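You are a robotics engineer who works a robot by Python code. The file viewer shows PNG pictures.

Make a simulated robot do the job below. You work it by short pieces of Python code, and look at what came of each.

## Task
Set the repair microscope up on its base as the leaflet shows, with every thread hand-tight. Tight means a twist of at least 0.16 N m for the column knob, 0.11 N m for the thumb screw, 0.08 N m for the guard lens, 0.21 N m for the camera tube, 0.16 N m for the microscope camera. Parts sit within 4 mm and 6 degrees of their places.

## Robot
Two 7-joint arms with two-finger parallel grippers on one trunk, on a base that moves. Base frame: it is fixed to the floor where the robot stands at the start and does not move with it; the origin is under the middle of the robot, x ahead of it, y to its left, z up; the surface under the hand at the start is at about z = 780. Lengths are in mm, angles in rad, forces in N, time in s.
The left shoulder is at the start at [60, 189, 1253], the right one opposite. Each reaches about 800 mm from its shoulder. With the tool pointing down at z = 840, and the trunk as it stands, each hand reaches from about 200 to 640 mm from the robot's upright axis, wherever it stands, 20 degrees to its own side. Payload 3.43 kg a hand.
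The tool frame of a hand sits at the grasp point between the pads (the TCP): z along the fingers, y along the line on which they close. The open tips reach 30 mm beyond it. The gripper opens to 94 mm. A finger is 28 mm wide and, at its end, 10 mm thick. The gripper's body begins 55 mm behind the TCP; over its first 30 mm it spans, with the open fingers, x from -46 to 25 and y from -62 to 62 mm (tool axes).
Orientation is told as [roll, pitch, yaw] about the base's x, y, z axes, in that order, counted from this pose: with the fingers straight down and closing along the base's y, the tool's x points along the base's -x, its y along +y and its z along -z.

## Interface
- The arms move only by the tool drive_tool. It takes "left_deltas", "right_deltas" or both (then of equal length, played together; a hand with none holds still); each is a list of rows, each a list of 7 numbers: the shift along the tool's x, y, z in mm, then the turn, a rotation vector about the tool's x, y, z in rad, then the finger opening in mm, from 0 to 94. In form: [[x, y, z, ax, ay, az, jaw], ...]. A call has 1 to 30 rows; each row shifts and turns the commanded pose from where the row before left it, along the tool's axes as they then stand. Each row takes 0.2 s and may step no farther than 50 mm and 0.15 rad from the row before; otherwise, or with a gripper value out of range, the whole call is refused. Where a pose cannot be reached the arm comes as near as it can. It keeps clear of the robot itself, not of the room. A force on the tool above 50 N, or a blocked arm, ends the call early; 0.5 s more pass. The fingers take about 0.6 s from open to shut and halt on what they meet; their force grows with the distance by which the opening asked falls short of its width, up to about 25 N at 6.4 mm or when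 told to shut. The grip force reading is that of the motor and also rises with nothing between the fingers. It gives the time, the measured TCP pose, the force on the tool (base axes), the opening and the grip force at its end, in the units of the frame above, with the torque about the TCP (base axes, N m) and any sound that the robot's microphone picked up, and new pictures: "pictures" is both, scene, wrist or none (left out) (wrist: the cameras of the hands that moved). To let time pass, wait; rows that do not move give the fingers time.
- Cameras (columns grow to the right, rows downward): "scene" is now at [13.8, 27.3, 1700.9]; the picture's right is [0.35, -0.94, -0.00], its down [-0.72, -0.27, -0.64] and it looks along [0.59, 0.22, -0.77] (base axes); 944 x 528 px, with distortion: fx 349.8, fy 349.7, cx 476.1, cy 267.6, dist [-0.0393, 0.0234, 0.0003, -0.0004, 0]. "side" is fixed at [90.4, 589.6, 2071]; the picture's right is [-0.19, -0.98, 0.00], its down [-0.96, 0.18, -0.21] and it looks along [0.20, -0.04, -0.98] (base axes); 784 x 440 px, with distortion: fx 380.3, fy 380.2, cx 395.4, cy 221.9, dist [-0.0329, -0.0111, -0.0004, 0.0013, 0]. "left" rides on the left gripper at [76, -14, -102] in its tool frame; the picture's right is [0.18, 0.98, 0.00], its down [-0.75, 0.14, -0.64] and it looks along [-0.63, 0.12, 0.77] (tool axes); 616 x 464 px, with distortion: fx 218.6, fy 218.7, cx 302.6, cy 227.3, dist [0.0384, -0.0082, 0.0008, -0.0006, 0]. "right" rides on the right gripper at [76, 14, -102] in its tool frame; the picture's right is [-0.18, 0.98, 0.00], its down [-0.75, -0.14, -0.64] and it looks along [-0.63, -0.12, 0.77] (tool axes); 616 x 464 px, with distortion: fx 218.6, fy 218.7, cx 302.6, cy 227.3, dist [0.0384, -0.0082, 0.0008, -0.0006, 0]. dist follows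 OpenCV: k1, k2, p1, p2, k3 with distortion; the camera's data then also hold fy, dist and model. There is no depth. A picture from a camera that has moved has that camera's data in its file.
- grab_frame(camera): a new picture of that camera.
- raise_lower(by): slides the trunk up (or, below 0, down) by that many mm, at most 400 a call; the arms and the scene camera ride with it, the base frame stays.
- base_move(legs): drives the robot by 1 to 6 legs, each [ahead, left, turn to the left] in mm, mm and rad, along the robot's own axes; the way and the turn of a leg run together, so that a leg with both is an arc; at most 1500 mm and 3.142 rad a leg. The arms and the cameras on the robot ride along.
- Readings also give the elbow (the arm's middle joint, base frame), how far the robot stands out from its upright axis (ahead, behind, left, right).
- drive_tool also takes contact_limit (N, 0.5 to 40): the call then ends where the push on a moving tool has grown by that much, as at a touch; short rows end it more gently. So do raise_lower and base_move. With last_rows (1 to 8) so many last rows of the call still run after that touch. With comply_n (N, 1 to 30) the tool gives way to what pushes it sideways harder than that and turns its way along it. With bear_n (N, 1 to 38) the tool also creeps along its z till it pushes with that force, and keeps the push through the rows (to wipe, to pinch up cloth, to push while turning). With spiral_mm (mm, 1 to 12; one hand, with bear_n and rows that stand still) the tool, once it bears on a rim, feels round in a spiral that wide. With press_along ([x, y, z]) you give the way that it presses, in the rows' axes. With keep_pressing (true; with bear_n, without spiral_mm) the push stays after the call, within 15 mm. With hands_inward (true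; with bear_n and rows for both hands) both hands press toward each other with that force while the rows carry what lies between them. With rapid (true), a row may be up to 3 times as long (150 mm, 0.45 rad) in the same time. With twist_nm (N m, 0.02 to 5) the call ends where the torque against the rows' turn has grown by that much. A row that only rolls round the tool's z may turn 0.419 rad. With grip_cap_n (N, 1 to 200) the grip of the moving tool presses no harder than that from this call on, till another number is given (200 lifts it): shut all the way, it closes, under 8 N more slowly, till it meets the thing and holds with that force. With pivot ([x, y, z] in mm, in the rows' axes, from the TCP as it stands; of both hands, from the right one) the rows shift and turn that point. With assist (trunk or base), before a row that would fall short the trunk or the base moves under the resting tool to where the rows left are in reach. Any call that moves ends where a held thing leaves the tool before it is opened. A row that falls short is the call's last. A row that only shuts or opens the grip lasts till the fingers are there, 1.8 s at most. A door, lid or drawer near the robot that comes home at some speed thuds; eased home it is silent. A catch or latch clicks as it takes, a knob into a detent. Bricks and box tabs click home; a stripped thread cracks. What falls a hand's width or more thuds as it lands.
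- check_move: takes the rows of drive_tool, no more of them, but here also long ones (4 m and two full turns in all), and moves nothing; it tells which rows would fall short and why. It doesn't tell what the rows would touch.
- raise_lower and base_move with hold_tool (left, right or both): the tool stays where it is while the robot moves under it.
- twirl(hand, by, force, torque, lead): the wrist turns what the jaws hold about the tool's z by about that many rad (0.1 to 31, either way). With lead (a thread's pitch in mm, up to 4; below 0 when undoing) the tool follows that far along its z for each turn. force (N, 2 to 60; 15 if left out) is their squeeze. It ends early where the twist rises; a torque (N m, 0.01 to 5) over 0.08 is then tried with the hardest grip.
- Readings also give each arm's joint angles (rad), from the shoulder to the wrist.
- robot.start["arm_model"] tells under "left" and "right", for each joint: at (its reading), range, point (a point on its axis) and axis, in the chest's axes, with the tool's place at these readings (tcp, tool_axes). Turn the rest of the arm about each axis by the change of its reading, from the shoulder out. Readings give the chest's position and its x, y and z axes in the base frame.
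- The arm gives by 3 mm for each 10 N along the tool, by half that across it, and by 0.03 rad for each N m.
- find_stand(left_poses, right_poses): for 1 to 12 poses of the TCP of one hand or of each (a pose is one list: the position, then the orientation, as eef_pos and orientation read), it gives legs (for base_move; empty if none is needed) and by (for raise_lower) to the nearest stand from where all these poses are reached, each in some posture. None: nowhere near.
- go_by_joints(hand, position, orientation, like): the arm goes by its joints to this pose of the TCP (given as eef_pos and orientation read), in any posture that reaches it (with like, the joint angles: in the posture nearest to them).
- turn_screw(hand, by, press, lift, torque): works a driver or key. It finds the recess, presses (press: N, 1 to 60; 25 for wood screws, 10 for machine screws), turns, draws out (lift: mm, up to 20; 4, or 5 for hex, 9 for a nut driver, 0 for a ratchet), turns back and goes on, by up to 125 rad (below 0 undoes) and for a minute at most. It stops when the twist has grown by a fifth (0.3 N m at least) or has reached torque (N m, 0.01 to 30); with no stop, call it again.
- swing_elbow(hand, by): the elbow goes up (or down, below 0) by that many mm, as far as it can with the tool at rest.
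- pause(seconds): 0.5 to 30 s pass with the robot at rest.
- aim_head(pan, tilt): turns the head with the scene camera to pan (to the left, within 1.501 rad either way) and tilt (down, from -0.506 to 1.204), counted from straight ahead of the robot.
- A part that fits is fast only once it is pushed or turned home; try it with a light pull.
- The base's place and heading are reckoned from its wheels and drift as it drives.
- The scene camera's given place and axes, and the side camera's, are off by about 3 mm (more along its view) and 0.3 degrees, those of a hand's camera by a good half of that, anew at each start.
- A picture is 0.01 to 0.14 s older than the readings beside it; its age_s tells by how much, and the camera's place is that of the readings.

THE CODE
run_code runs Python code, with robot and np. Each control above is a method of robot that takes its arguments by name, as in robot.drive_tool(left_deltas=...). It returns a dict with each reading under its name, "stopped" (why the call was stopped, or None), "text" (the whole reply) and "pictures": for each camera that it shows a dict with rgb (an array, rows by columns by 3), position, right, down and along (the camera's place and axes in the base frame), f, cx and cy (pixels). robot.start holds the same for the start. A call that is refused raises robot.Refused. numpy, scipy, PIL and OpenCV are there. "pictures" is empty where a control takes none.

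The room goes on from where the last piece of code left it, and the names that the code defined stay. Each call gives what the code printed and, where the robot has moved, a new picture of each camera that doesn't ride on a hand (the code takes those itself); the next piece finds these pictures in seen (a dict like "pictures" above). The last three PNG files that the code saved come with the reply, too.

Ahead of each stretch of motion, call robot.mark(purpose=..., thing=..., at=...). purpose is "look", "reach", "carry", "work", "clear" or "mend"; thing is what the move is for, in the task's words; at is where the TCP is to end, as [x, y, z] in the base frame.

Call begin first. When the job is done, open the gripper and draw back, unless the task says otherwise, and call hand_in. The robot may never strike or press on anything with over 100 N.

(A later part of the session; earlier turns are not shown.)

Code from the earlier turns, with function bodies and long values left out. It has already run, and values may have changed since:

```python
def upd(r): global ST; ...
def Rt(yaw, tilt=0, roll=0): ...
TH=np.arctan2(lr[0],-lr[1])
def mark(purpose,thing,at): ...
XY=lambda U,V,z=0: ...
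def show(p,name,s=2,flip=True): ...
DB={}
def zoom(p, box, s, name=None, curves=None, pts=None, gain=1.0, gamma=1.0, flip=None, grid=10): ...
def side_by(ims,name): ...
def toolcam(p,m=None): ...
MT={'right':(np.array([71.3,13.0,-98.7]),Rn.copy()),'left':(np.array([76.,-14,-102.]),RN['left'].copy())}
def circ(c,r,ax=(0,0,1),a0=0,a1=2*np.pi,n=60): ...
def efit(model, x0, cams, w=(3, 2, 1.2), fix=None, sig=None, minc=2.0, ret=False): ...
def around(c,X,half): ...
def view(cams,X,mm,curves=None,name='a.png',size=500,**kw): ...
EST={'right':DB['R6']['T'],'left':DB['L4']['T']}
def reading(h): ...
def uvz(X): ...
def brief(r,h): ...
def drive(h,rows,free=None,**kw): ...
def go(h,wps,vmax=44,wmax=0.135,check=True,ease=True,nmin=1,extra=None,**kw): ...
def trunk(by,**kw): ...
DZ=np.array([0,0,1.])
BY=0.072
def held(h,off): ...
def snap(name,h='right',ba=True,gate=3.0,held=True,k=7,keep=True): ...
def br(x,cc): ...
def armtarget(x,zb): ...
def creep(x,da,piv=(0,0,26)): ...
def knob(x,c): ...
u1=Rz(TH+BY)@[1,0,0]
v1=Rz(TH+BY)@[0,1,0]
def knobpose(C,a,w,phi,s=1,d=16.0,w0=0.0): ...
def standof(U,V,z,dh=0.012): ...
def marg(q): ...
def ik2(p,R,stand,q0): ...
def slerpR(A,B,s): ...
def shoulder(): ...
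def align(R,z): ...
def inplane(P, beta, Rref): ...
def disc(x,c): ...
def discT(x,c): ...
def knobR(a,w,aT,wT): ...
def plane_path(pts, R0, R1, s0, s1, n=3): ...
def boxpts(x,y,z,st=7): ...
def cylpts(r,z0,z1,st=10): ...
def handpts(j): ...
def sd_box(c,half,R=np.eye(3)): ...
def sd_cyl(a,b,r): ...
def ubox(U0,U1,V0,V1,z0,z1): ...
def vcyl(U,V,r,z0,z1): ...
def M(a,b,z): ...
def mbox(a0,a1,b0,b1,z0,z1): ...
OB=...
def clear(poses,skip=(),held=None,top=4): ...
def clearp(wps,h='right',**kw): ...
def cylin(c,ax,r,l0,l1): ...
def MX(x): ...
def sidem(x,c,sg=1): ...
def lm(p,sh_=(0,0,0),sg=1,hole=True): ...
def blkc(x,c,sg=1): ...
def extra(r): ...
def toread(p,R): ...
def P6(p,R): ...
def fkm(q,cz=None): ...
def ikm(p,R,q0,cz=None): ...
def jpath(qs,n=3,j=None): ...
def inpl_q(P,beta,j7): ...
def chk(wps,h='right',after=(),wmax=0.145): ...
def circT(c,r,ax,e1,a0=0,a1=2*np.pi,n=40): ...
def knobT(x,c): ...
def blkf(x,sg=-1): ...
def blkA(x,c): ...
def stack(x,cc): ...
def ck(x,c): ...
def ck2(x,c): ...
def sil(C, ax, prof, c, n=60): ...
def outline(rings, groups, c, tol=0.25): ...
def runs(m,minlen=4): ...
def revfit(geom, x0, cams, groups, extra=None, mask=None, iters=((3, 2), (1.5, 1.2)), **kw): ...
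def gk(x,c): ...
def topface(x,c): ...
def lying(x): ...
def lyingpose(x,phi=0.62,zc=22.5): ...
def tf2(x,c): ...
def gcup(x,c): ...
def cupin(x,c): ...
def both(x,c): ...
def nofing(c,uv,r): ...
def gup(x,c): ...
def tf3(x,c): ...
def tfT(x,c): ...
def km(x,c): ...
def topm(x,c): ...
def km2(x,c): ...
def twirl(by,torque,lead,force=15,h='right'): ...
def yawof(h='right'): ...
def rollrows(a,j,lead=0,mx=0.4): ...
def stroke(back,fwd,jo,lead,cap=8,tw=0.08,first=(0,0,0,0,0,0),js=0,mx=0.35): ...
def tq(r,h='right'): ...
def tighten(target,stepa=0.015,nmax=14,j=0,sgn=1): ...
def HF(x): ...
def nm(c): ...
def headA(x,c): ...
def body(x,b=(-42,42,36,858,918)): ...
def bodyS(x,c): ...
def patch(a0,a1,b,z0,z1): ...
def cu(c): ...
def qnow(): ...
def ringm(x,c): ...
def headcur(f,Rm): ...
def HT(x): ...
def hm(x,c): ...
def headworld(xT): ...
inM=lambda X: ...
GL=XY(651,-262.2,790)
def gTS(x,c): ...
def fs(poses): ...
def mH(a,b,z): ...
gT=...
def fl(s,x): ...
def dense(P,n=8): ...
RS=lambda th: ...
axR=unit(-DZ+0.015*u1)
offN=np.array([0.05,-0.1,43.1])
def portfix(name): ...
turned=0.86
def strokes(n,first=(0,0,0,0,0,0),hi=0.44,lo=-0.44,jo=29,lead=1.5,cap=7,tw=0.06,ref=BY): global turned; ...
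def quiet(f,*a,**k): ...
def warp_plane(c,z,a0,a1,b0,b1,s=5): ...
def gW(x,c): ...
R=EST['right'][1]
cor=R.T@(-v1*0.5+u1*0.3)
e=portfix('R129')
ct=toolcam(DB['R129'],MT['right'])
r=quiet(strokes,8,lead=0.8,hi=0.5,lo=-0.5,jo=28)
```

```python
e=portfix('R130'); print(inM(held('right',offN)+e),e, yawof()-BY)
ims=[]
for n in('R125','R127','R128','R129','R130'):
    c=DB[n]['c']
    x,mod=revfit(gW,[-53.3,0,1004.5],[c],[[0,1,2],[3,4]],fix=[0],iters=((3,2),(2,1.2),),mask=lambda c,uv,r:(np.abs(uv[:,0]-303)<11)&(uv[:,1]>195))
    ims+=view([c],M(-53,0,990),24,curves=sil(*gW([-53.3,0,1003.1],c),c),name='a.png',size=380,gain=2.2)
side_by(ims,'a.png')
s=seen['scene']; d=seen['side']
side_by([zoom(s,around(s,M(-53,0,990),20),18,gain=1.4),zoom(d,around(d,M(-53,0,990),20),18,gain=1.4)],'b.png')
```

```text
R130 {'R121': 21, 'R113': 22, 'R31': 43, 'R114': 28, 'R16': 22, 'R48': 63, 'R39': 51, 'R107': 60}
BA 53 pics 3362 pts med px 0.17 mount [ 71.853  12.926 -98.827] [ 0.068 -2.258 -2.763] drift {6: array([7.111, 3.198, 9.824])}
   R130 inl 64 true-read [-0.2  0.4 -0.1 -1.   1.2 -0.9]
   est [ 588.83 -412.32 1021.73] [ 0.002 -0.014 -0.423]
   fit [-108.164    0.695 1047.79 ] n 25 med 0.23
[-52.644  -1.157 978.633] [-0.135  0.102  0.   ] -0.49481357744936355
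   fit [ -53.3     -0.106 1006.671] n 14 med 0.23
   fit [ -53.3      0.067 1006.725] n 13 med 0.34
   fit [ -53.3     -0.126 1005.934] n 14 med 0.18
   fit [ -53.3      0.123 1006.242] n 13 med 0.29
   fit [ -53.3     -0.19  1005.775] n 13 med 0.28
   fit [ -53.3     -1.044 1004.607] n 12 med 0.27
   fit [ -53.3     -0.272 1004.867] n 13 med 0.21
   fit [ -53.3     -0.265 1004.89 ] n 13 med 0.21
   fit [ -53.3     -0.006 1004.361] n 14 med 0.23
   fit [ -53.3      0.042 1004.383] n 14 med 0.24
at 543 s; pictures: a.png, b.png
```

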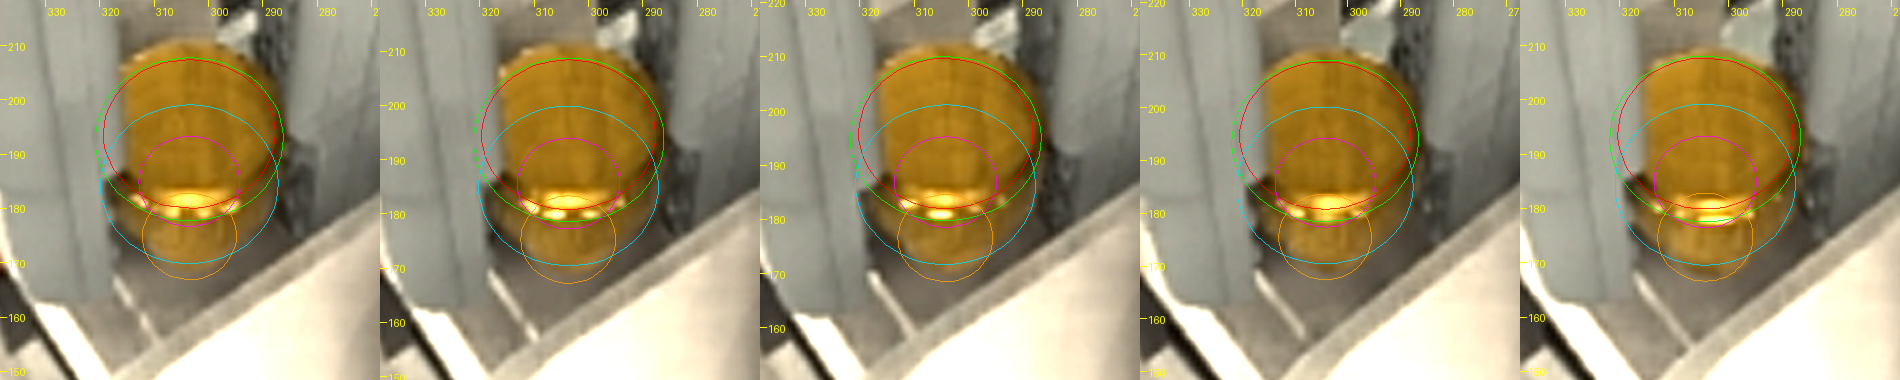

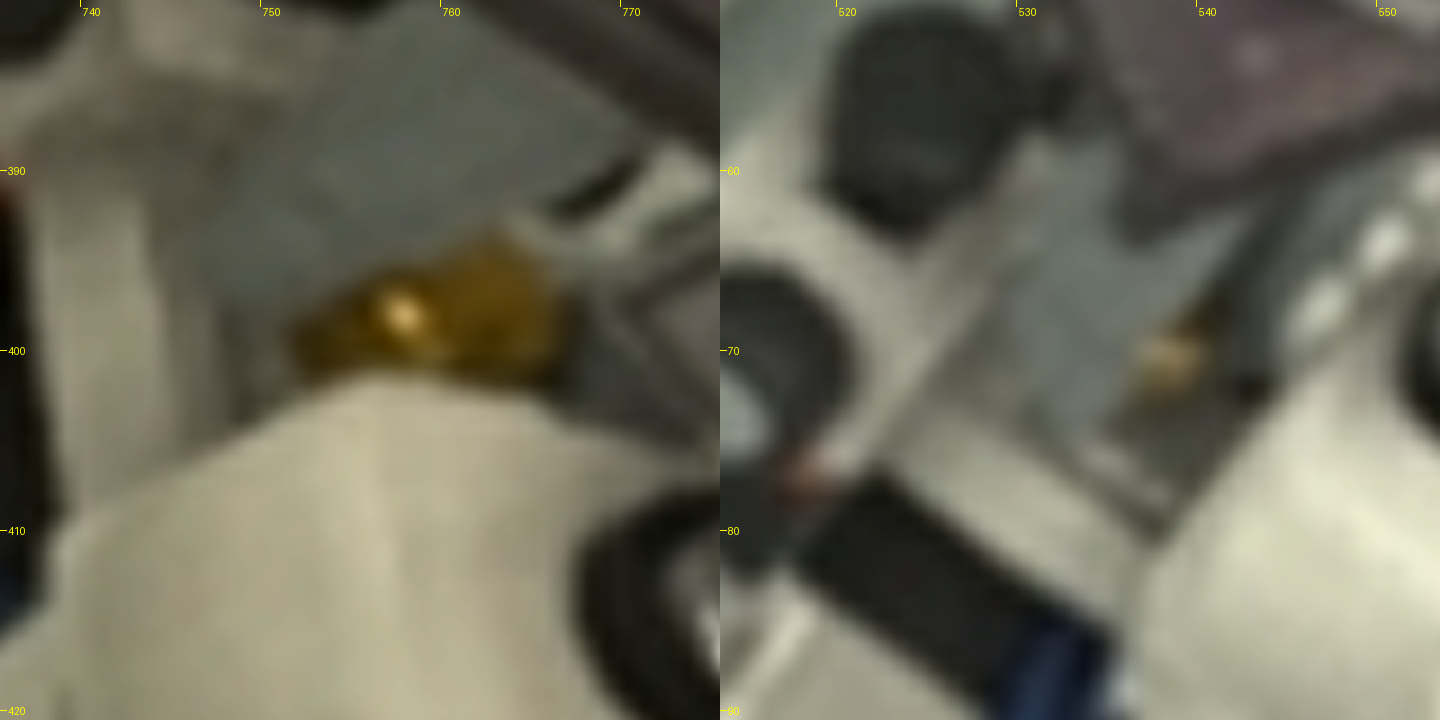

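```python
y=yawof()-BY
r=drive('right',[[0,0,0.6,0,0,0,28]]+rollrows(-(0.48-y),28)+[[0,0,0,0,0,0,0]],grip_cap_n=200); print(tq(r))
if not r['stopped']:
    r=drive('right',[[0,0,0,0,0,0.04,0]]*24,twist_nm=0.08); print(tq(r),yawof()-BY,extra(r))
```

```text
right t 544.7 uvz [ 588.7 -411.2 1021.3] ori [-0.006 -0.011  0.557] F [-1.6  0.9  0.6] T [0.04 0.03 0.02] w 20.6 g 24.6 q [ 0.61  1.09  0.31  1.04  0.01  0.7  -1.15] chest 1343.8 
   >> stops so far: 3, the hardest at 74 N
   read-pred [-0.2  1.1  0.2] [4. 1. 5.]
0.019504782726096334
right t 549.8 uvz [ 589.6 -411.3 1021.6] ori [ 0.003 -0.015 -0.403] F [-1.8 -0.6 -0.3] T [-0.04  0.14  0.05] w 20.6 g 25.1 q [ 0.61  1.09  0.31  1.04  0.01  0.69 -0.19] chest 1343.3 
   >> stops so far: 3, the hardest at 74 N
   read-pred [0.9 0.5 0.4] [-2. -2.  2.]
0.0511040127073473 -0.4766241956445811 []
at 550 s; pictures: scene, side
```

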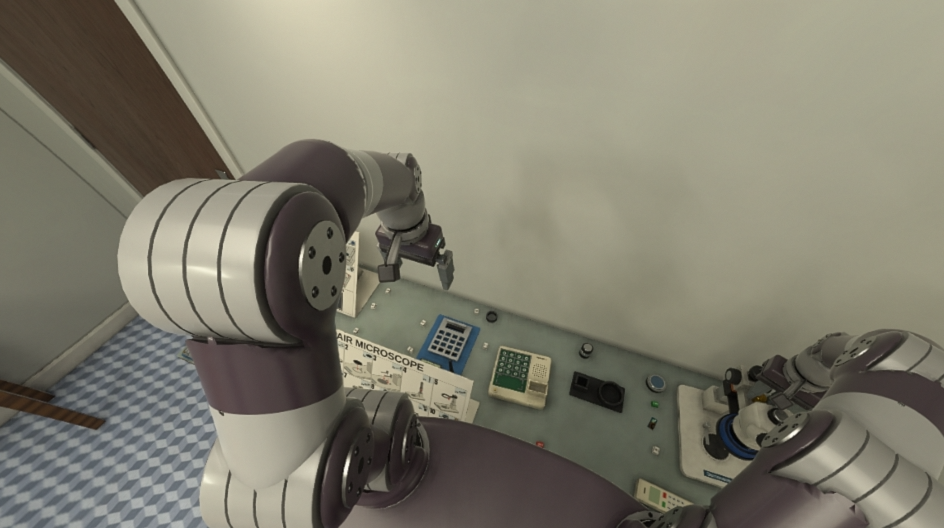

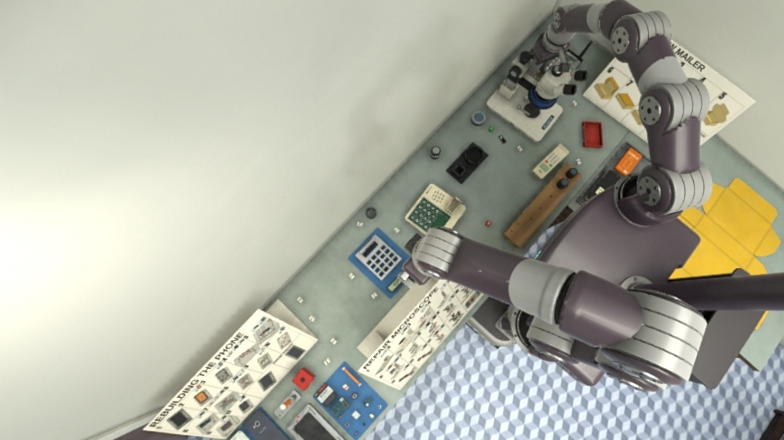

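```python
turned+=0.96
R=EST['right'][1]; cor=R.T@(-u1*0.5-v1*0.1)
r=quiet(strokes,6,lead=0.8,hi=0.5,lo=-0.5,jo=29,cap=11,tw=0.07,first=(cor[0],cor[1],0,0,0,0))
print(r['stopped'],yawof()-BY)
c=snap('R131',gate=4,k=8,keep=False)
x,mod=revfit(gW,[-53.3,0,1004.],[c],[[0,1,2],[3,4]],fix=[0],iters=((3,2),(2,1.2),),mask=lambda c,uv,r:(np.abs(uv[:,0]-303)<11)&(uv[:,1]>195))
view([c],M(-53,0,990),24,curves=sil(*gW([-53.3,0,1003.1],c),c),name='a.png',size=600,gain=2.2);
```

```text
right t 552.1 uvz [ 587.1 -411.4 1021.6] ori [-0.007 -0.012  0.576] F [-2.5  1.3 -0.1] T [0.02 0.09 0.  ] w 20.5 g 10.0 q [ 0.61  1.09  0.32  1.03  0.01  0.7  -1.18] chest 1343.3 
right t 553.4 uvz [ 586.8 -412.6 1022.4] ori [ 0.005 -0.012 -0.43 ] F [-2.8  1.2  0.7] T [-0.02  0.07 -0.01] w 20.3 g 9.3 q [ 0.61  1.09  0.32  1.03  0.01  0.7  -0.17] chest 1343.3 
  ** turned 31.84 twist -0.010 []
right t 556.1 uvz [ 586.7 -411.9 1022.5] ori [-0.007 -0.007  0.575] F [-2.5  2.   0.6] T [0.01 0.   0.03] w 21.1 g 9.3 q [ 0.61  1.08  0.32  1.03  0.    0.7  -1.17] chest 1343.3 
right t 557.5 uvz [ 587.2 -412.5 1022.3] ori [-0.001 -0.01  -0.421] F [-2.6 -0.   1. ] T [-0.    0.05  0.05] w 21.2 g 9.2 q [ 0.61  1.08  0.32  1.02  0.    0.7  -0.17] chest 1343.3 
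  ** turned 32.83 twist 0.050 []
right t 560.1 uvz [ 588.9 -412.4 1020.4] ori [-0.008 -0.008  0.571] F [-2.7  2.   0.5] T [ 0.02  0.02 -0.01] w 20.6 g 9.0 q [ 0.61  1.12  0.25  1.09  0.01  0.68 -1.17] chest 1343.6 
right t 561.0 uvz [ 587.7 -410.4 1020.5] ori [-0.004 -0.013  0.415] F [ 0.5  0.2 -0.1] T [ 0.05  0.   -0.07] w 20.5 g 9.0 q [ 0.61  1.11  0.25  1.08  0.01  0.68 -1.02] chest 1343.8 STOP stopped in row 3 (right hand): the torque grew by the amount asked; the commanded pose is now the measured one
   >> stops so far: 3, the hardest at 74 N | stopped in row 3 (right hand): the torque grew by the amount asked; the commanded pose is now the measured one
  ** turned 32.99 twist -0.071 []

stopped in row 3 (right hand): the torque grew by the amount asked; the commanded pose is now the measured one 0.3425231453894613
R131 {'R121': 190, 'R31': 152, 'R48': 141, 'R113': 60, 'R107': 136, 'R114': 74, 'R39': 130, 'R16': 7}
BA 53 pics 3393 pts med px 0.17 mount [ 71.843  12.92  -98.803] [ 0.042 -2.329 -2.805] drift {6: array([7.413, 2.836, 9.172])}
   R131 inl 187 true-read [-0.  -0.5  0.2 -0.  -0.   0.6]
   est [ 588.4  -411.9  1021.04] [-0.002 -0.013  0.413]
   fit [ -53.3     -0.203 1002.561] n 14 med 0.27
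   fit [ -53.3     -0.214 1002.641] n 13 med 0.24
at 561 s; pictures: scene, side, a.png
```

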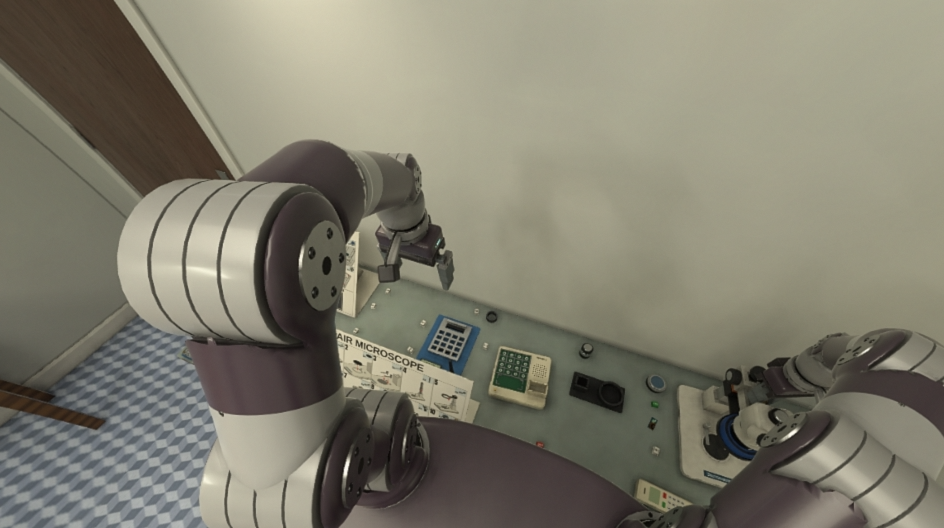

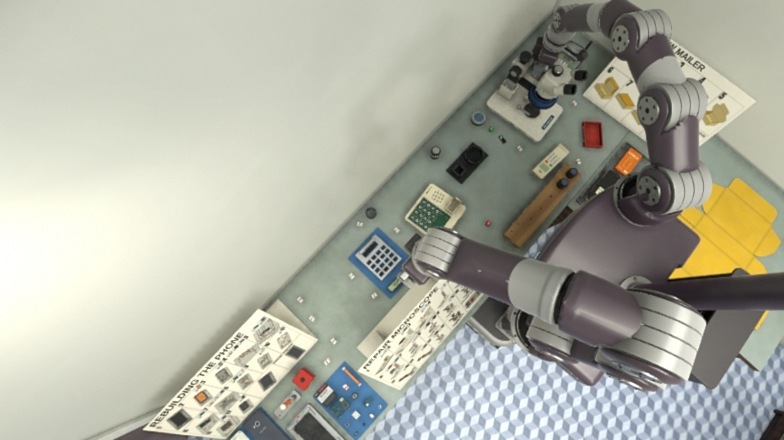

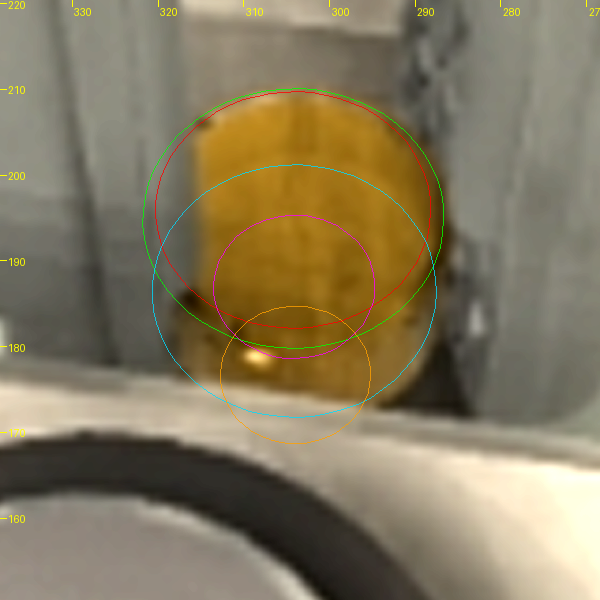

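```python
r=drive('right',[[0,0,0,0,0,0,0]],grip_cap_n=200); print(tq(r))
T=tighten(0.15,stepa=0.015,nmax=16)
g=robot.grab_frame(camera='right'); print([k for k in g.keys()])
```

```text
right t 562.1 uvz [ 587.6 -411.  1020.5] ori [-0.002 -0.013  0.414] F [-0.7  2.   1.9] T [ 0.01 -0.01 -0.01] w 19.9 g 23.8 q [ 0.61  1.12  0.25  1.08  0.02  0.69 -1.02] chest 1344.6 
   >> stops so far: 3, the hardest at 74 N
   read-pred [-0.8  0.9 -0.5] [ 0. -0.  1.]
-0.010081883407281318
[(np.float64(0.397), 0.05), (np.float64(0.381), 0.058), (np.float64(0.367), 0.099), (np.float64(0.352), 0.1), (np.float64(0.339), 0.14), (np.float64(0.323), 0.119), (np.float64(0.311), 0.16)]
['stopped', 'text', 'taken', 'pictures']
at 566 s; pictures: scene, side
```

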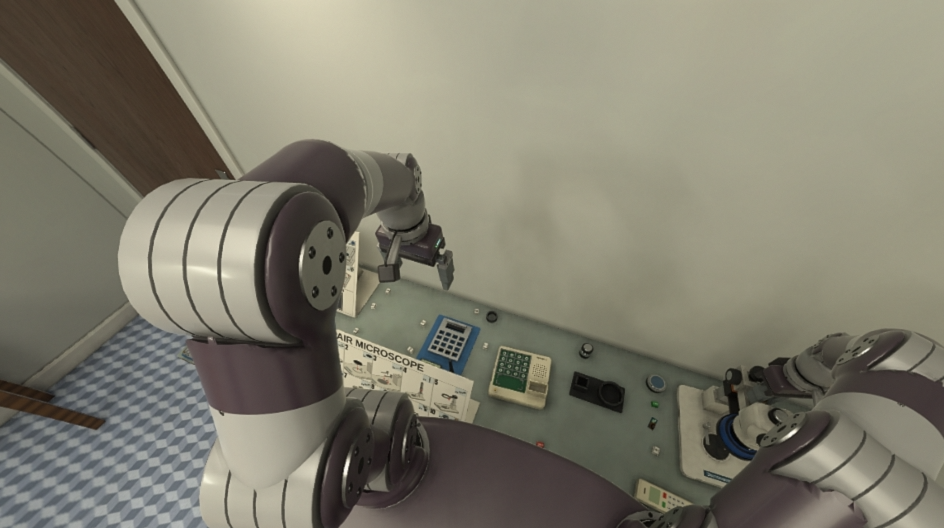

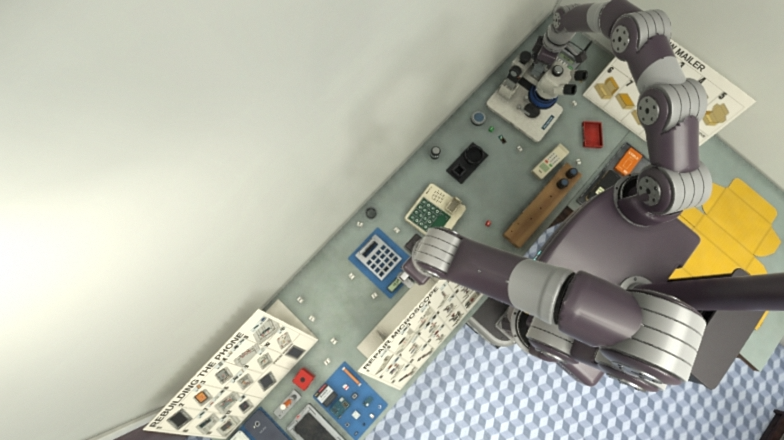

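```python
T=tighten(0.3,stepa=0.015,nmax=1)
# meanwhile: guard lens shape
cams=[DB[n]['c'] for n in ('R12','R24','R21','R47','R38','R31','R128','R125','R116','R107')]
def gL(x,c): return XY(x[0],x[1],0),DZ,[(777.,x[2]),(x[3],x[2]),(x[3],x[4]),(x[5],x[4]),(x[5],x[6]),(x[7],x[6])]
xL,mod=revfit(gL,[651,-262.2,26,788,26,792.5,22,797.5],cams,[[0,1],[2,3],[4,5]],extra=lambda x,c:[circ(XY(x[0],x[1],x[7]),19,n=40)][:0])
ims=view(cams[:8],GL,36,curves=lambda c:sil(*gL(xL,c),c),name='a.png',size=450,gain=1.4); side_by(ims[:4],'a.png'); side_by(ims[4:],'b.png')
```

```text
[(np.float64(0.295), 0.18)]
   fit [ 651.273 -262.647   24.972  796.64    25.95   793.15    23.547  794.011] n 622 med 0.34
   fit [ 651.375 -262.723   25.107  793.474   25.953  793.343   23.547  794.011] n 587 med 0.17
at 566 s; pictures: scene, side, a.png, b.png
```

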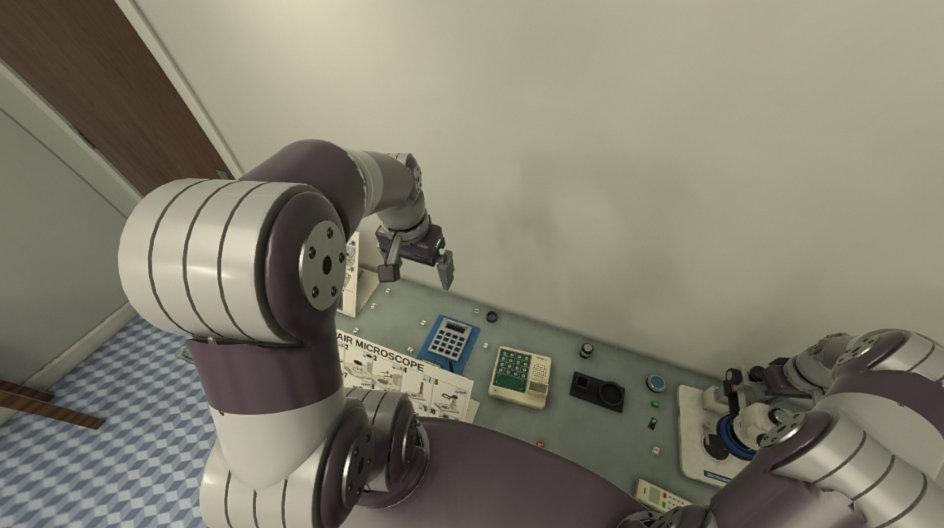

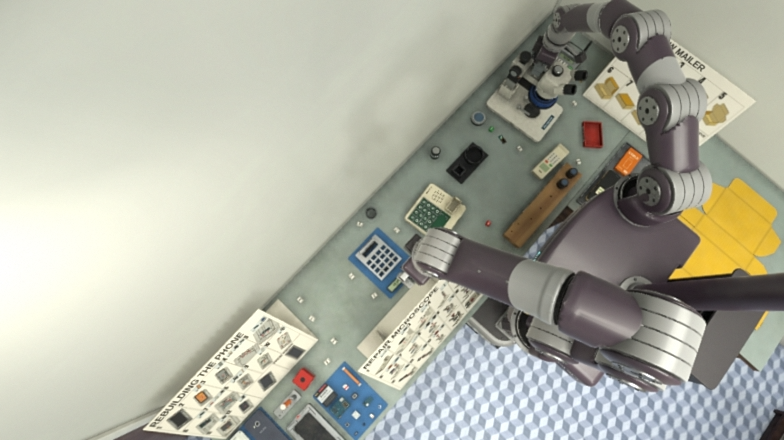

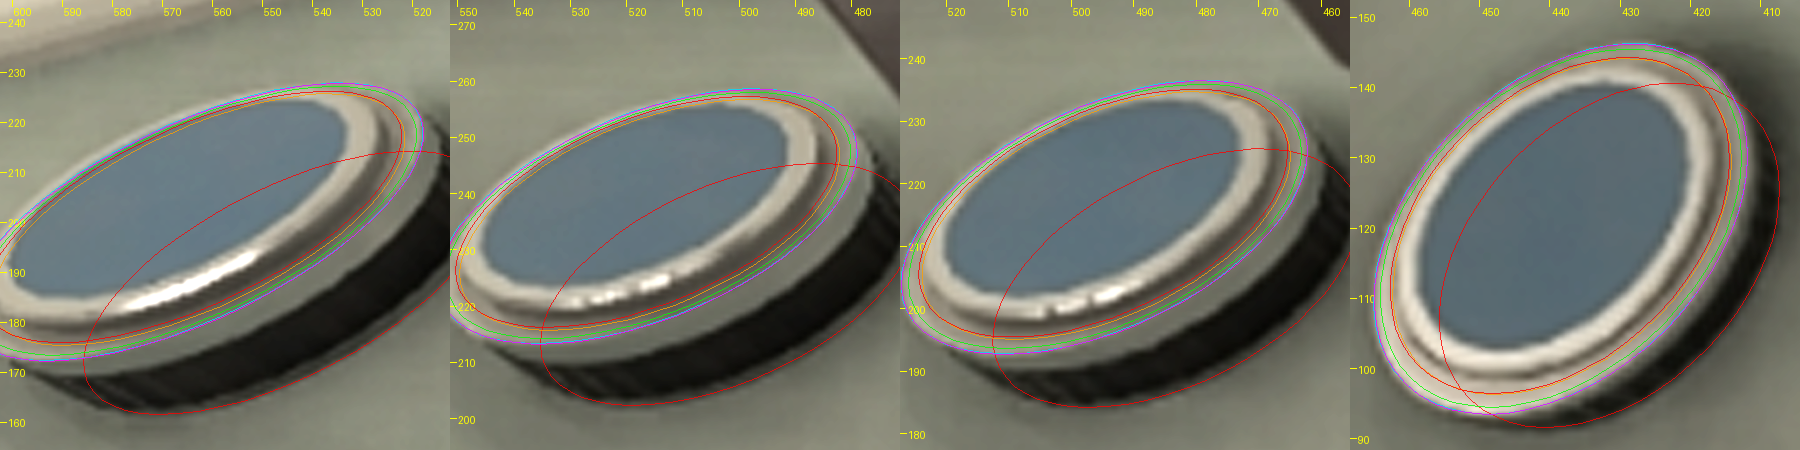

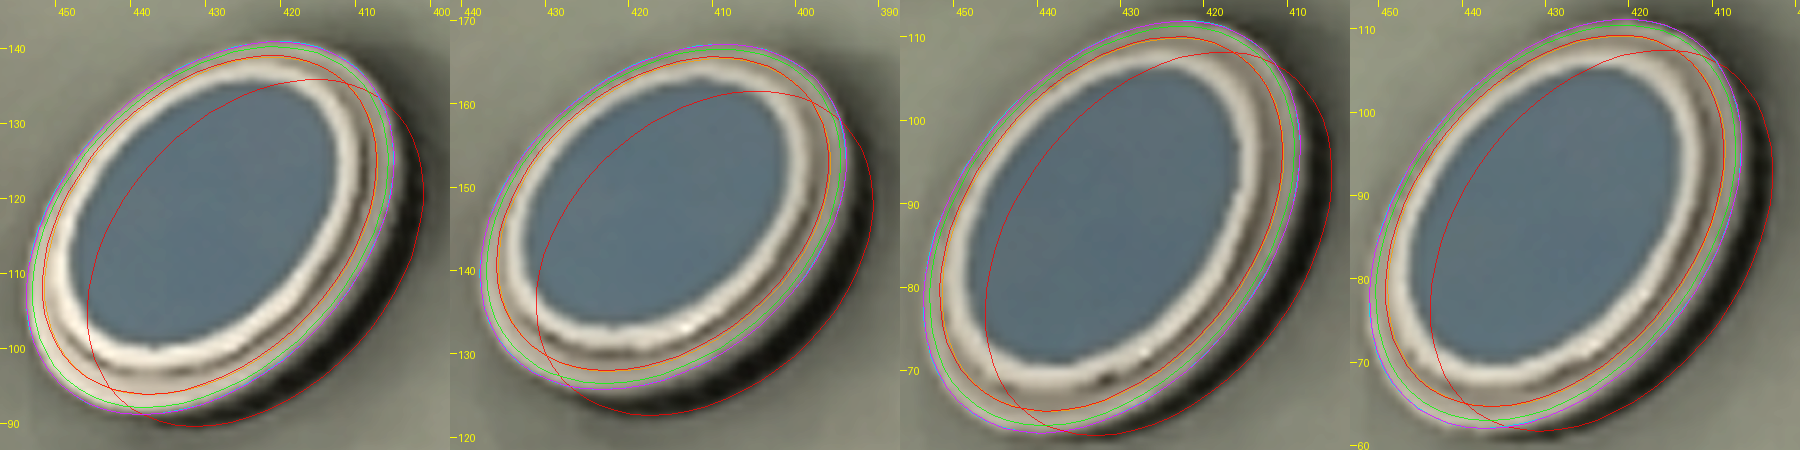

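```python
xg=efit(lambda x,c:[circ(XY(x[0],x[1],x[2]),x[3],n=50)],[651.3,-262.7,797.5,18.3],cams,w=(2,1.2))
LB_=XY(651.35,-262.7,777)
def RL(psi,lean):   # tool leaning toward heading psi (rel. to TH), camera on the upper side
    return Rt(TH+psi,lean,np.pi)
def lenspose(B,psi,lean,lx,lz,hgt):
    # B: centre of the lens's underside; the point hgt above it lies at tool (lx,0,lz)
    R=RL(psi,lean); return B+[0,0,hgt]-R@np.array([lx,0,lz]),R
KB=M(6,0,1020); OBJ=M(-114.4,0.5,884)
chain=[('prepick',*lenspose(LB_+[0,0,70],-1.5,0.5,-7,28,8)),('pick',*lenspose(LB_,-1.5,0.5,-7,28,8)),('over knob',*lenspose(KB+[0,0,30],-1.5,0.5,-7,28,8)),('on knob',*lenspose(KB,-1.5,0.5,-7,28,8)),
       ('level',*lenspose(KB,-1.45,np.pi/2,14,9,10))]+[('obj%.2f'%p,*lenspose(OBJ,p,np.pi/2,14,9,10)) for p in(-2.1,-1.9,-1.5,-1.1,-0.95,-0.85,-0.75)]
for cz in (1290,1235):
    print(cz); q=np.array([0.2,1.0,.3,1.0,2.3,-.6,1.0])
    best=None
    for s5 in (2.3,-2.3):
        for s7 in(-1.5,1.5):
            qq,e=ikm(chain[0][1],chain[0][2],[0.1,1.0,.3,1.0,s5,-.6,s7],cz)
            if e<.5 and qq[5]<0: best=qq
    q=best
    for n,p,R in chain:
        q,e=ikm(p,R,q,cz); print('  ',n,np.round(q,2),round(e,1))
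```

```text
fit [ 651.451 -262.582  796.871   18.711] n 489 med 0.13
1290
   prepick [ 0.08  1.33  0.36  0.9   2.28 -0.68  2.16] 0.0
   pick [ 0.08  1.66  0.2   0.7   2.31 -0.7   2.12] 0.0
   over knob [ 0.37  0.88  0.29  1.14  2.44 -0.74  1.65] 0.0
   on knob [ 0.37  0.94  0.31  1.11  2.41 -0.71  1.7 ] 0.0
   level [ 0.16  1.38  0.6   0.6   1.34 -1.43  2.6 ] 0.0
   obj-2.10 [ 0.23  2.28 -0.21  0.34  1.8  -1.69  2.43] 27.2
   obj-1.90 [ 0.21  2.32 -0.21  0.34  1.67 -1.64  2.45] 5.3
   obj-1.50 [ 0.23  1.72  0.75  0.32  1.3  -1.47  2.8 ] 0.0
   obj-1.10 [ 0.37  1.55  1.24  0.1   0.76 -1.39  2.97] 0.0
   obj-0.95 [ 0.46  1.53  1.34  0.04  0.53 -1.37  3.  ] 5.5
   obj-0.85 [ 0.52  1.52  1.37  0.04  0.39 -1.36  3.  ] 13.7
   obj-0.75 [ 0.58  1.51  1.39  0.04  0.23 -1.37  3.  ] 21.2
1235
   prepick [ 0.08  1.14  0.4   1.04  2.29 -0.69  2.14] 0.0
   pick [ 0.08  1.39  0.34  0.86  2.28 -0.68  2.16] 0.0
   over knob [ 0.37  0.78  0.26  1.15  2.51 -0.83  1.56] 0.0
   on knob [ 0.37  0.83  0.28  1.15  2.47 -0.78  1.61] 0.0
   level [ 0.16  1.13  0.72  0.73  1.34 -1.43  2.59] 0.0
   obj-2.10 [ 0.23  2.21 -0.21  0.34  1.79 -1.78  2.36] 3.1
   obj-1.90 [ 0.21  1.75  0.34  0.55  1.69 -1.64  2.64] 0.0
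   obj-1.50 [ 0.23  1.37  1.09  0.33  1.3  -1.47  2.8 ] 0.0
   obj-1.10 [ 0.37  1.21  1.54  0.12  0.76 -1.38  2.96] 0.0
   obj-0.95 [ 0.46  1.19  1.65  0.04  0.53 -1.34  3.  ] 3.1
   obj-0.85 [ 0.52  1.2   1.65  0.04  0.39 -1.35  3.  ] 12.2
   obj-0.75 [ 0.58  1.21  1.65  0.05  0.24 -1.35  3.  ] 20.8
at 566 s; pictures: none, as the robot has not moved
```

```python
def scan(U,V,cz,lean=1.52):
    st=standof(U,V,cz,0.018); ok=[]
    q0,e=ik2(*lenspose(OBJ,-1.5,lean,14,9,9),st,[0.23,1.37,1.0,.4,1.3,-1.47,2.7])
    for seq in (np.arange(-1.5,-0.3,0.05),np.arange(-1.55,-2.3,-0.05)):
        q=q0
        for ps in seq:
            q,e=ik2(*lenspose(OBJ,ps,lean,14,9,9),st,q)
            if e<0.5 and marg(q).min()>0.08: ok.append(ps)
            elif ok and not(seq[0]==-1.5 and not ok): break
    return (round(min(ok),2),round(max(ok),2),round(max(ok)-min(ok),2)) if ok else None
for U in (103,40,-20):
    for cz in (1235,1170,1110): print(U,cz,scan(U,61,cz))
```

```text
103 1235 (np.float64(-2.1), np.float64(-1.2), np.float64(0.9))
103 1170 (np.float64(-2.25), np.float64(-1.25), np.float64(1.0))
103 1110 (np.float64(-2.25), np.float64(-1.25), np.float64(1.0))
40 1235 (np.float64(-1.8), np.float64(-1.0), np.float64(0.8))
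40 1170 (np.float64(-2.0), np.float64(-1.0), np.float64(1.0))
40 1110 (np.float64(-2.1), np.float64(-1.05), np.float64(1.05))
-20 1235 (np.float64(-1.5), np.float64(-0.85), np.float64(0.65))
-20 1170 (np.float64(-1.7), np.float64(-0.85), np.float64(0.85))
-20 1110 (np.float64(-1.85), np.float64(-0.85), np.float64(1.0))
at 566 s; pictures: none, as the robot has not moved
```

```python
OB['thumb']=sd_cyl(M(-53.3,0,977),M(-53.3,0,1002.8),11)
cz=1195
qP,e=ikm(*lenspose(LB_+[0,0,65],-1.5,0.5,-7,28,8),[0.08,1.14,.4,1.04,2.29,-.69,2.14],cz); print(qP,e)
PA=XY(585,-265,1075); qA,e=ikm(PA,Rt(TH+0.2),qnow()); print(qA,e)
path=jpath([qA,qP],n=24,j=70)
for p,R,j in path[::3]: print(np.round(uvz(p)),np.round(uvz(R[:,2]),2),np.round(uvz(R[:,0]),2))
clear(path)
print('strokes')
for ps in(-2.2,-2.1,-2.0,-1.9,-1.5,-1.25):
    print(ps,end=''); clear([(*lenspose(OBJ,ps,1.55,14,9,9),66)],skip=('objective','light','brring'))
print('knob'); 
for ln,lx,lz,h in((0.5,-7,28,8),(0.9,0,24,9),(1.25,9,17,10),(1.55,14,9,11)): clear([(*lenspose(KB,-1.5,ln,lx,lz,h),66)])
print('pick'); clear([(*lenspose(LB_,-1.5,0.5,-7,28,8),66)],skip=('guard',))
```

```text
[ 0.081  1.04   0.401  1.107  2.316 -0.703  2.108] 2.0897019925719037e-05
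[ 0.335  0.782  0.361  1.451 -0.001  0.55  -0.517] 4.67984913022925e-05
[ 602. -256. 1073.] [ 0.07  0.03 -1.  ] [-1.   -0.02 -0.07]
[ 652. -238. 1071.] [ 0.26  0.06 -0.96] [-0.83  0.52 -0.19]
[ 693. -234. 1074.] [ 0.42  0.01 -0.91] [-0.39  0.91 -0.16]
[ 722. -242. 1076.] [ 0.52 -0.09 -0.85] [0.17 0.98 0.  ]
[ 734. -256. 1075.] [ 0.54 -0.22 -0.81] [0.65 0.72 0.24]
[ 729. -270. 1069.] [ 0.48 -0.36 -0.8 ] [0.87 0.22 0.43]
[ 709. -276. 1056.] [ 0.36 -0.46 -0.81] [ 0.77 -0.34  0.53]
[ 676. -269. 1039.] [ 0.17 -0.5  -0.85] [ 0.4  -0.76  0.52]
   clear: [(('fingers', 'wall'), -29.0, 11), (('camera', 'wall'), -19.3, 14), (('housing', 'wall'), 10.1, 11), (('flange', 'wall'), 44.8, 15)]
strokes
-2.2   clear: [(('fingers', 'bracket'), 2.9, 0), (('housing', 'bracket'), 5.0, 0), (('housing', 'tower'), 6.8, 0), (('fingers', 'tower'), 11.9, 0)]
-2.1   clear: [(('fingers', 'bracket'), 3.0, 0), (('housing', 'bracket'), 12.8, 0), (('housing', 'tower'), 14.1, 0), (('fingers', 'tower'), 14.2, 0)]
-2.0   clear: [(('fingers', 'bracket'), 3.2, 0), (('fingers', 'tower'), 19.8, 0), (('housing', 'bracket'), 20.4, 0), (('housing', 'tower'), 20.8, 0)]
-1.9   clear: [(('fingers', 'bracket'), 3.4, 0), (('fingers', 'tower'), 25.7, 0), (('wrist', 'stand'), 27.2, 0), (('housing', 'bracket'), 27.7, 0)]
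-1.5   clear: [(('fingers', 'bracket'), 3.8, 0), (('wrist', 'stand'), 29.3, 0), (('housing', 'base'), 39.7, 0), (('fingers', 'tower'), 41.4, 0)]
-1.25   clear: [(('fingers', 'bracket'), 4.1, 0), (('housing', 'base'), 39.7, 0), (('fingers', 'tower'), 41.0, 0), (('fingers', 'clips'), 42.5, 0)]
knob
   clear: [(('fingers', 'cknob'), 9.2, 0), (('fingers', 'thumb'), 17.9, 0), (('fingers', 'stud'), 28.7, 0), (('fingers', 'block'), 30.9, 0)]
   clear: [(('fingers', 'cknob'), 9.0, 0), (('fingers', 'thumb'), 10.8, 0), (('fingers', 'block'), 23.2, 0), (('fingers', 'stud'), 24.8, 0)]
   clear: [(('fingers', 'thumb'), 5.2, 0), (('fingers', 'cknob'), 6.7, 0), (('fingers', 'block'), 14.1, 0), (('fingers', 'stud'), 22.0, 0)]
   clear: [(('fingers', 'thumb'), 0.1, 0), (('fingers', 'cknob'), 6.5, 0), (('fingers', 'block'), 13.6, 0), (('fingers', 'stud'), 20.6, 0)]
pick
   clear: [(('fingers', 'bench'), -0.2, 0), (('fingers', 'base'), 37.7, 0), (('housing', 'stand'), 47.8, 0), (('fingers', 'wall'), 54.8, 0)]
at 566 s; pictures: none, as the robot has not moved
```

```python
for PA,PB in ((XY(470,-190,975),XY(545,-235,935)),(XY(480,-170,985),XY(560,-225,930)),(XY(500,-170,1000),XY(590,-235,930))):
    qA,e=ikm(PA,Rt(TH-0.3),[0.3,.6,.5,1.6,0,.3,0],cz); qP,e2=ikm(PB,RL(-1.5,0.5),[0.08,1.04,.4,1.1,2.3,-.7,2.1],cz); print(np.round(qA,2),round(e,2),np.round(qP,2),round(e2,2))
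    path=jpath([qA,qP],n=24,j=70); print([tuple(np.round(uvz(p)).astype(int).tolist()) for p,R,j in path[::4]]); clear(path)
```

```text
[ 0.22  0.29  0.57  1.94 -0.    0.33  0.1 ] 0.0 [ 0.04  0.53  0.69  1.55  2.09 -0.58  2.43] 0.0
[(483, -185, 1122), (531, -176, 1117), (570, -184, 1115), (590, -203, 1111), (590, -224, 1105), (570, -236, 1094)]
   clear: [(('fingers', 'head'), 100.2, 20), (('camera', 'wall'), 101.7, 13), (('fingers', 'tubeL'), 106.3, 22), (('fingers', 'port'), 115.8, 20)]
[ 0.15  0.3   0.53  1.94 -0.    0.37  0.16] 0.0 [ 0.02  0.62  0.61  1.53  2.13 -0.6   2.41] 0.0
[(493, -164, 1132), (545, -153, 1125), (586, -162, 1121), (609, -184, 1116), (610, -208, 1106), (588, -225, 1092)]
   clear: [(('camera', 'wall'), 86.4, 13), (('fingers', 'wall'), 103.1, 11), (('fingers', 'head'), 109.6, 20), (('fingers', 'tubeL'), 118.4, 22)]
[ 0.15  0.33  0.46  1.9  -0.    0.45  0.17] 0.0 [ 0.04  0.67  0.6   1.38  2.23 -0.65  2.26] 0.0
[(515, -163, 1147), (575, -150, 1140), (624, -162, 1137), (650, -189, 1130), (649, -219, 1117), (622, -237, 1097)]
   clear: [(('camera', 'wall'), 55.4, 13), (('fingers', 'wall'), 61.9, 11), (('housing', 'wall'), 90.5, 18), (('fingers', 'head'), 103.4, 21)]
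at 566 s; pictures: none, as the robot has not moved
```

```python
PA=XY(482,-172,1128)
mark('clear','thumb screw',PA)
r=drive('right',[[0,0,0,0,0,0,32]])
if not r['stopped']:
    p0,R0=EST['right']
    wps=[(p0+[0,0,30],RS(0.1),34),(p0+[0,0,75],RS(0.0),45),(XY(570,-330,1115),Rt(TH-0.05),60),(PA,Rt(TH-0.3),70)]
    clearp(wps); r=go('right',wps)
if not r['stopped']:
    c=snap('R132',gate=4,k=9)
    mark('reach','guard lens',XY(651,-250,810))
    r=trunk(-150); print(uvz(reading('left')[0]))
```

```text
right t 567.0 uvz [ 587.  -413.  1019.8] ori [-0.004 -0.01   0.298] F [ 0.1 -0.1 -0.6] T [ 0.01 -0.01 -0.01] w 31.9 g 0.0 q [ 0.61  1.12  0.25  1.08  0.01  0.68 -0.9 ] chest 1344.1 
   >> stops so far: 3, the hardest at 74 N
   read-pred [-0.8 -1.1 -1.3] [-6. -2. -6.]
   clear: [(('fingers', 'thumb'), 4.9, 0), (('fingers', 'head'), 7.6, 0), (('fingers', 'block'), 16.3, 0), (('fingers', 'port'), 20.4, 0)]
right t 569.6 uvz [ 484.1 -171.  1126.7] ori [-0.007 -0.005 -0.307] F [-0.3 -0.3  0.7] T [ 0.01 -0.05  0.01] w 69.8 g 0.0 q [ 0.14  0.32  0.54  1.93 -0.02  0.35  0.2 ] chest 1343.5 
   >> stops so far: 3, the hardest at 74 N
   read-pred [ 2.1  1.  -1.3] [-8. -3. -7.]
R132 {'L0': 160, 'R117': 54, 'R32': 83, 'R116': 10, 'R108': 48, 'R4': 72, 'L3': 108, 'R33': 55, 'R107': 2}
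BA 53 pics 3432 pts med px 0.17 mount [ 71.821  12.937 -98.817] [ 0.096 -2.145 -2.71 ] drift {6: array([7.455, 3.138, 9.811])}
   R132 inl 216 true-read [ 0.1  0.1  0.  -0.1 -0.  -1.1]
   est [ 484.97 -171.45 1126.29] [-0.006 -0.006 -0.305]
right t 571.9 uvz [ 484.1 -170.1  976. ] ori [-0.009 -0.005 -0.306] F [-0.5 -0.8  0.1] T [ 0.03 -0.02 -0.01] w 69.8 g 0.1 q [ 0.14  0.34  0.5   1.96 -0.02  0.35  0.2 ] chest 1193.1 
   >> stops so far: 3, the hardest at 74 N
[ 440.475  325.383 1159.3  ]
at 572 s; pictures: scene, side
```

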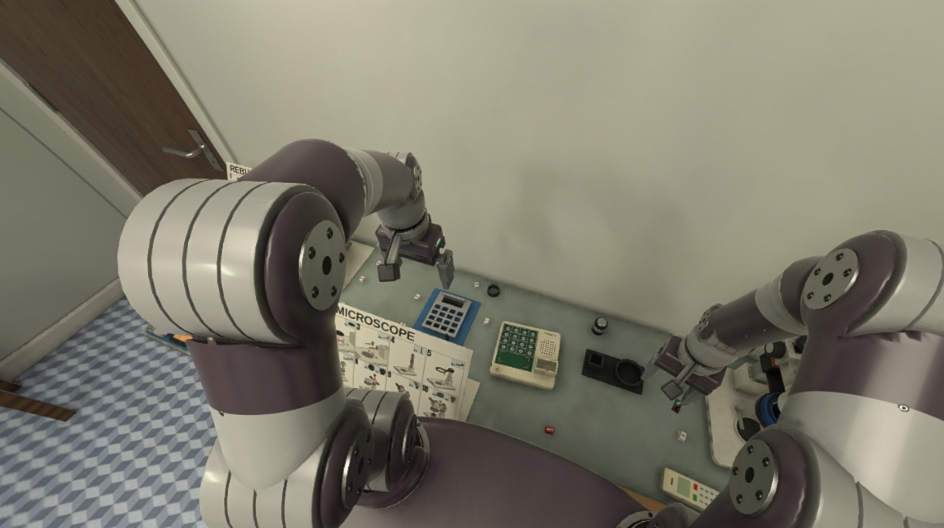

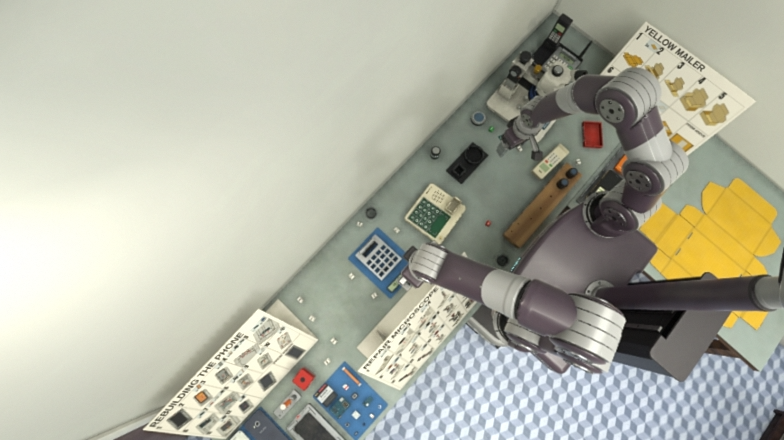

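```python
PB=XY(562,-225,925); RB=RL(-1.5,0.5)
qP,e2=ikm(PB,RB,[0.02,.62,.6,1.5,2.1,-.6,2.4]); path=jpath([qnow(),qP],n=24,j=70); print(np.round(qP,2),e2,[tuple(np.round(uvz(p)).astype(int).tolist()) for p,R,j in path[::4]]); m=clear(path)
def byj(p,R,like,h='right'):
    x=P6(p,R); r=upd(robot.go_by_joints(hand=h,position=x[:3],orientation=x[3:],like=[float(v) for v in like])); brief(r,h); EST[h]=reading(h); return r
if m>50:
    r=byj(PB,RB,qP)
    c=snap('R133',gate=4,k=9); show(DB['R133'],'a.png',2.5)
```

```text
[ 0.02  0.63  0.61  1.52  2.13 -0.6   2.41] 1.6139175378741852e-05 [(496, -163, 975), (547, -153, 968), (588, -162, 965), (611, -184, 960), (611, -209, 950), (589, -225, 937)]
   clear: [(('camera', 'wall'), 84.4, 13), (('fingers', 'stand'), 95.5, 22), (('fingers', 'guard'), 96.1, 23), (('fingers', 'kL'), 96.7, 17)]
right t 575.0 uvz [ 561.8 -225.5  925.8] ori [0.    0.496 1.647] F [-0.2  0.3  0. ] T [ 0.01 -0.02  0.  ] w 69.8 g 0.1 q [ 0.01  0.6   0.66  1.49  2.15 -0.6   2.4 ] chest 1193.1 
   >> stops so far: 3, the hardest at 74 N
R133 {'R31': 3, 'R29': 2, 'R9': 7, 'R10': 2, 'R114': 0, 'R16': 3, 'R117': 8, 'R121': 0, 'R113': 0}
BA 54 pics 3441 pts med px 0.17 mount [ 71.825  12.937 -98.846] [ 0.165 -2.165 -2.663] drift {6: array([7.458, 3.323, 9.832])}
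   R133 inl 13 true-read [ 0.3  0.4 -0.2  0.3 -0.7  0.2]
   est [ 561.88 -223.94  924.63] [0.001 0.495 1.645]
at 575 s; pictures: scene, side, a.png
```

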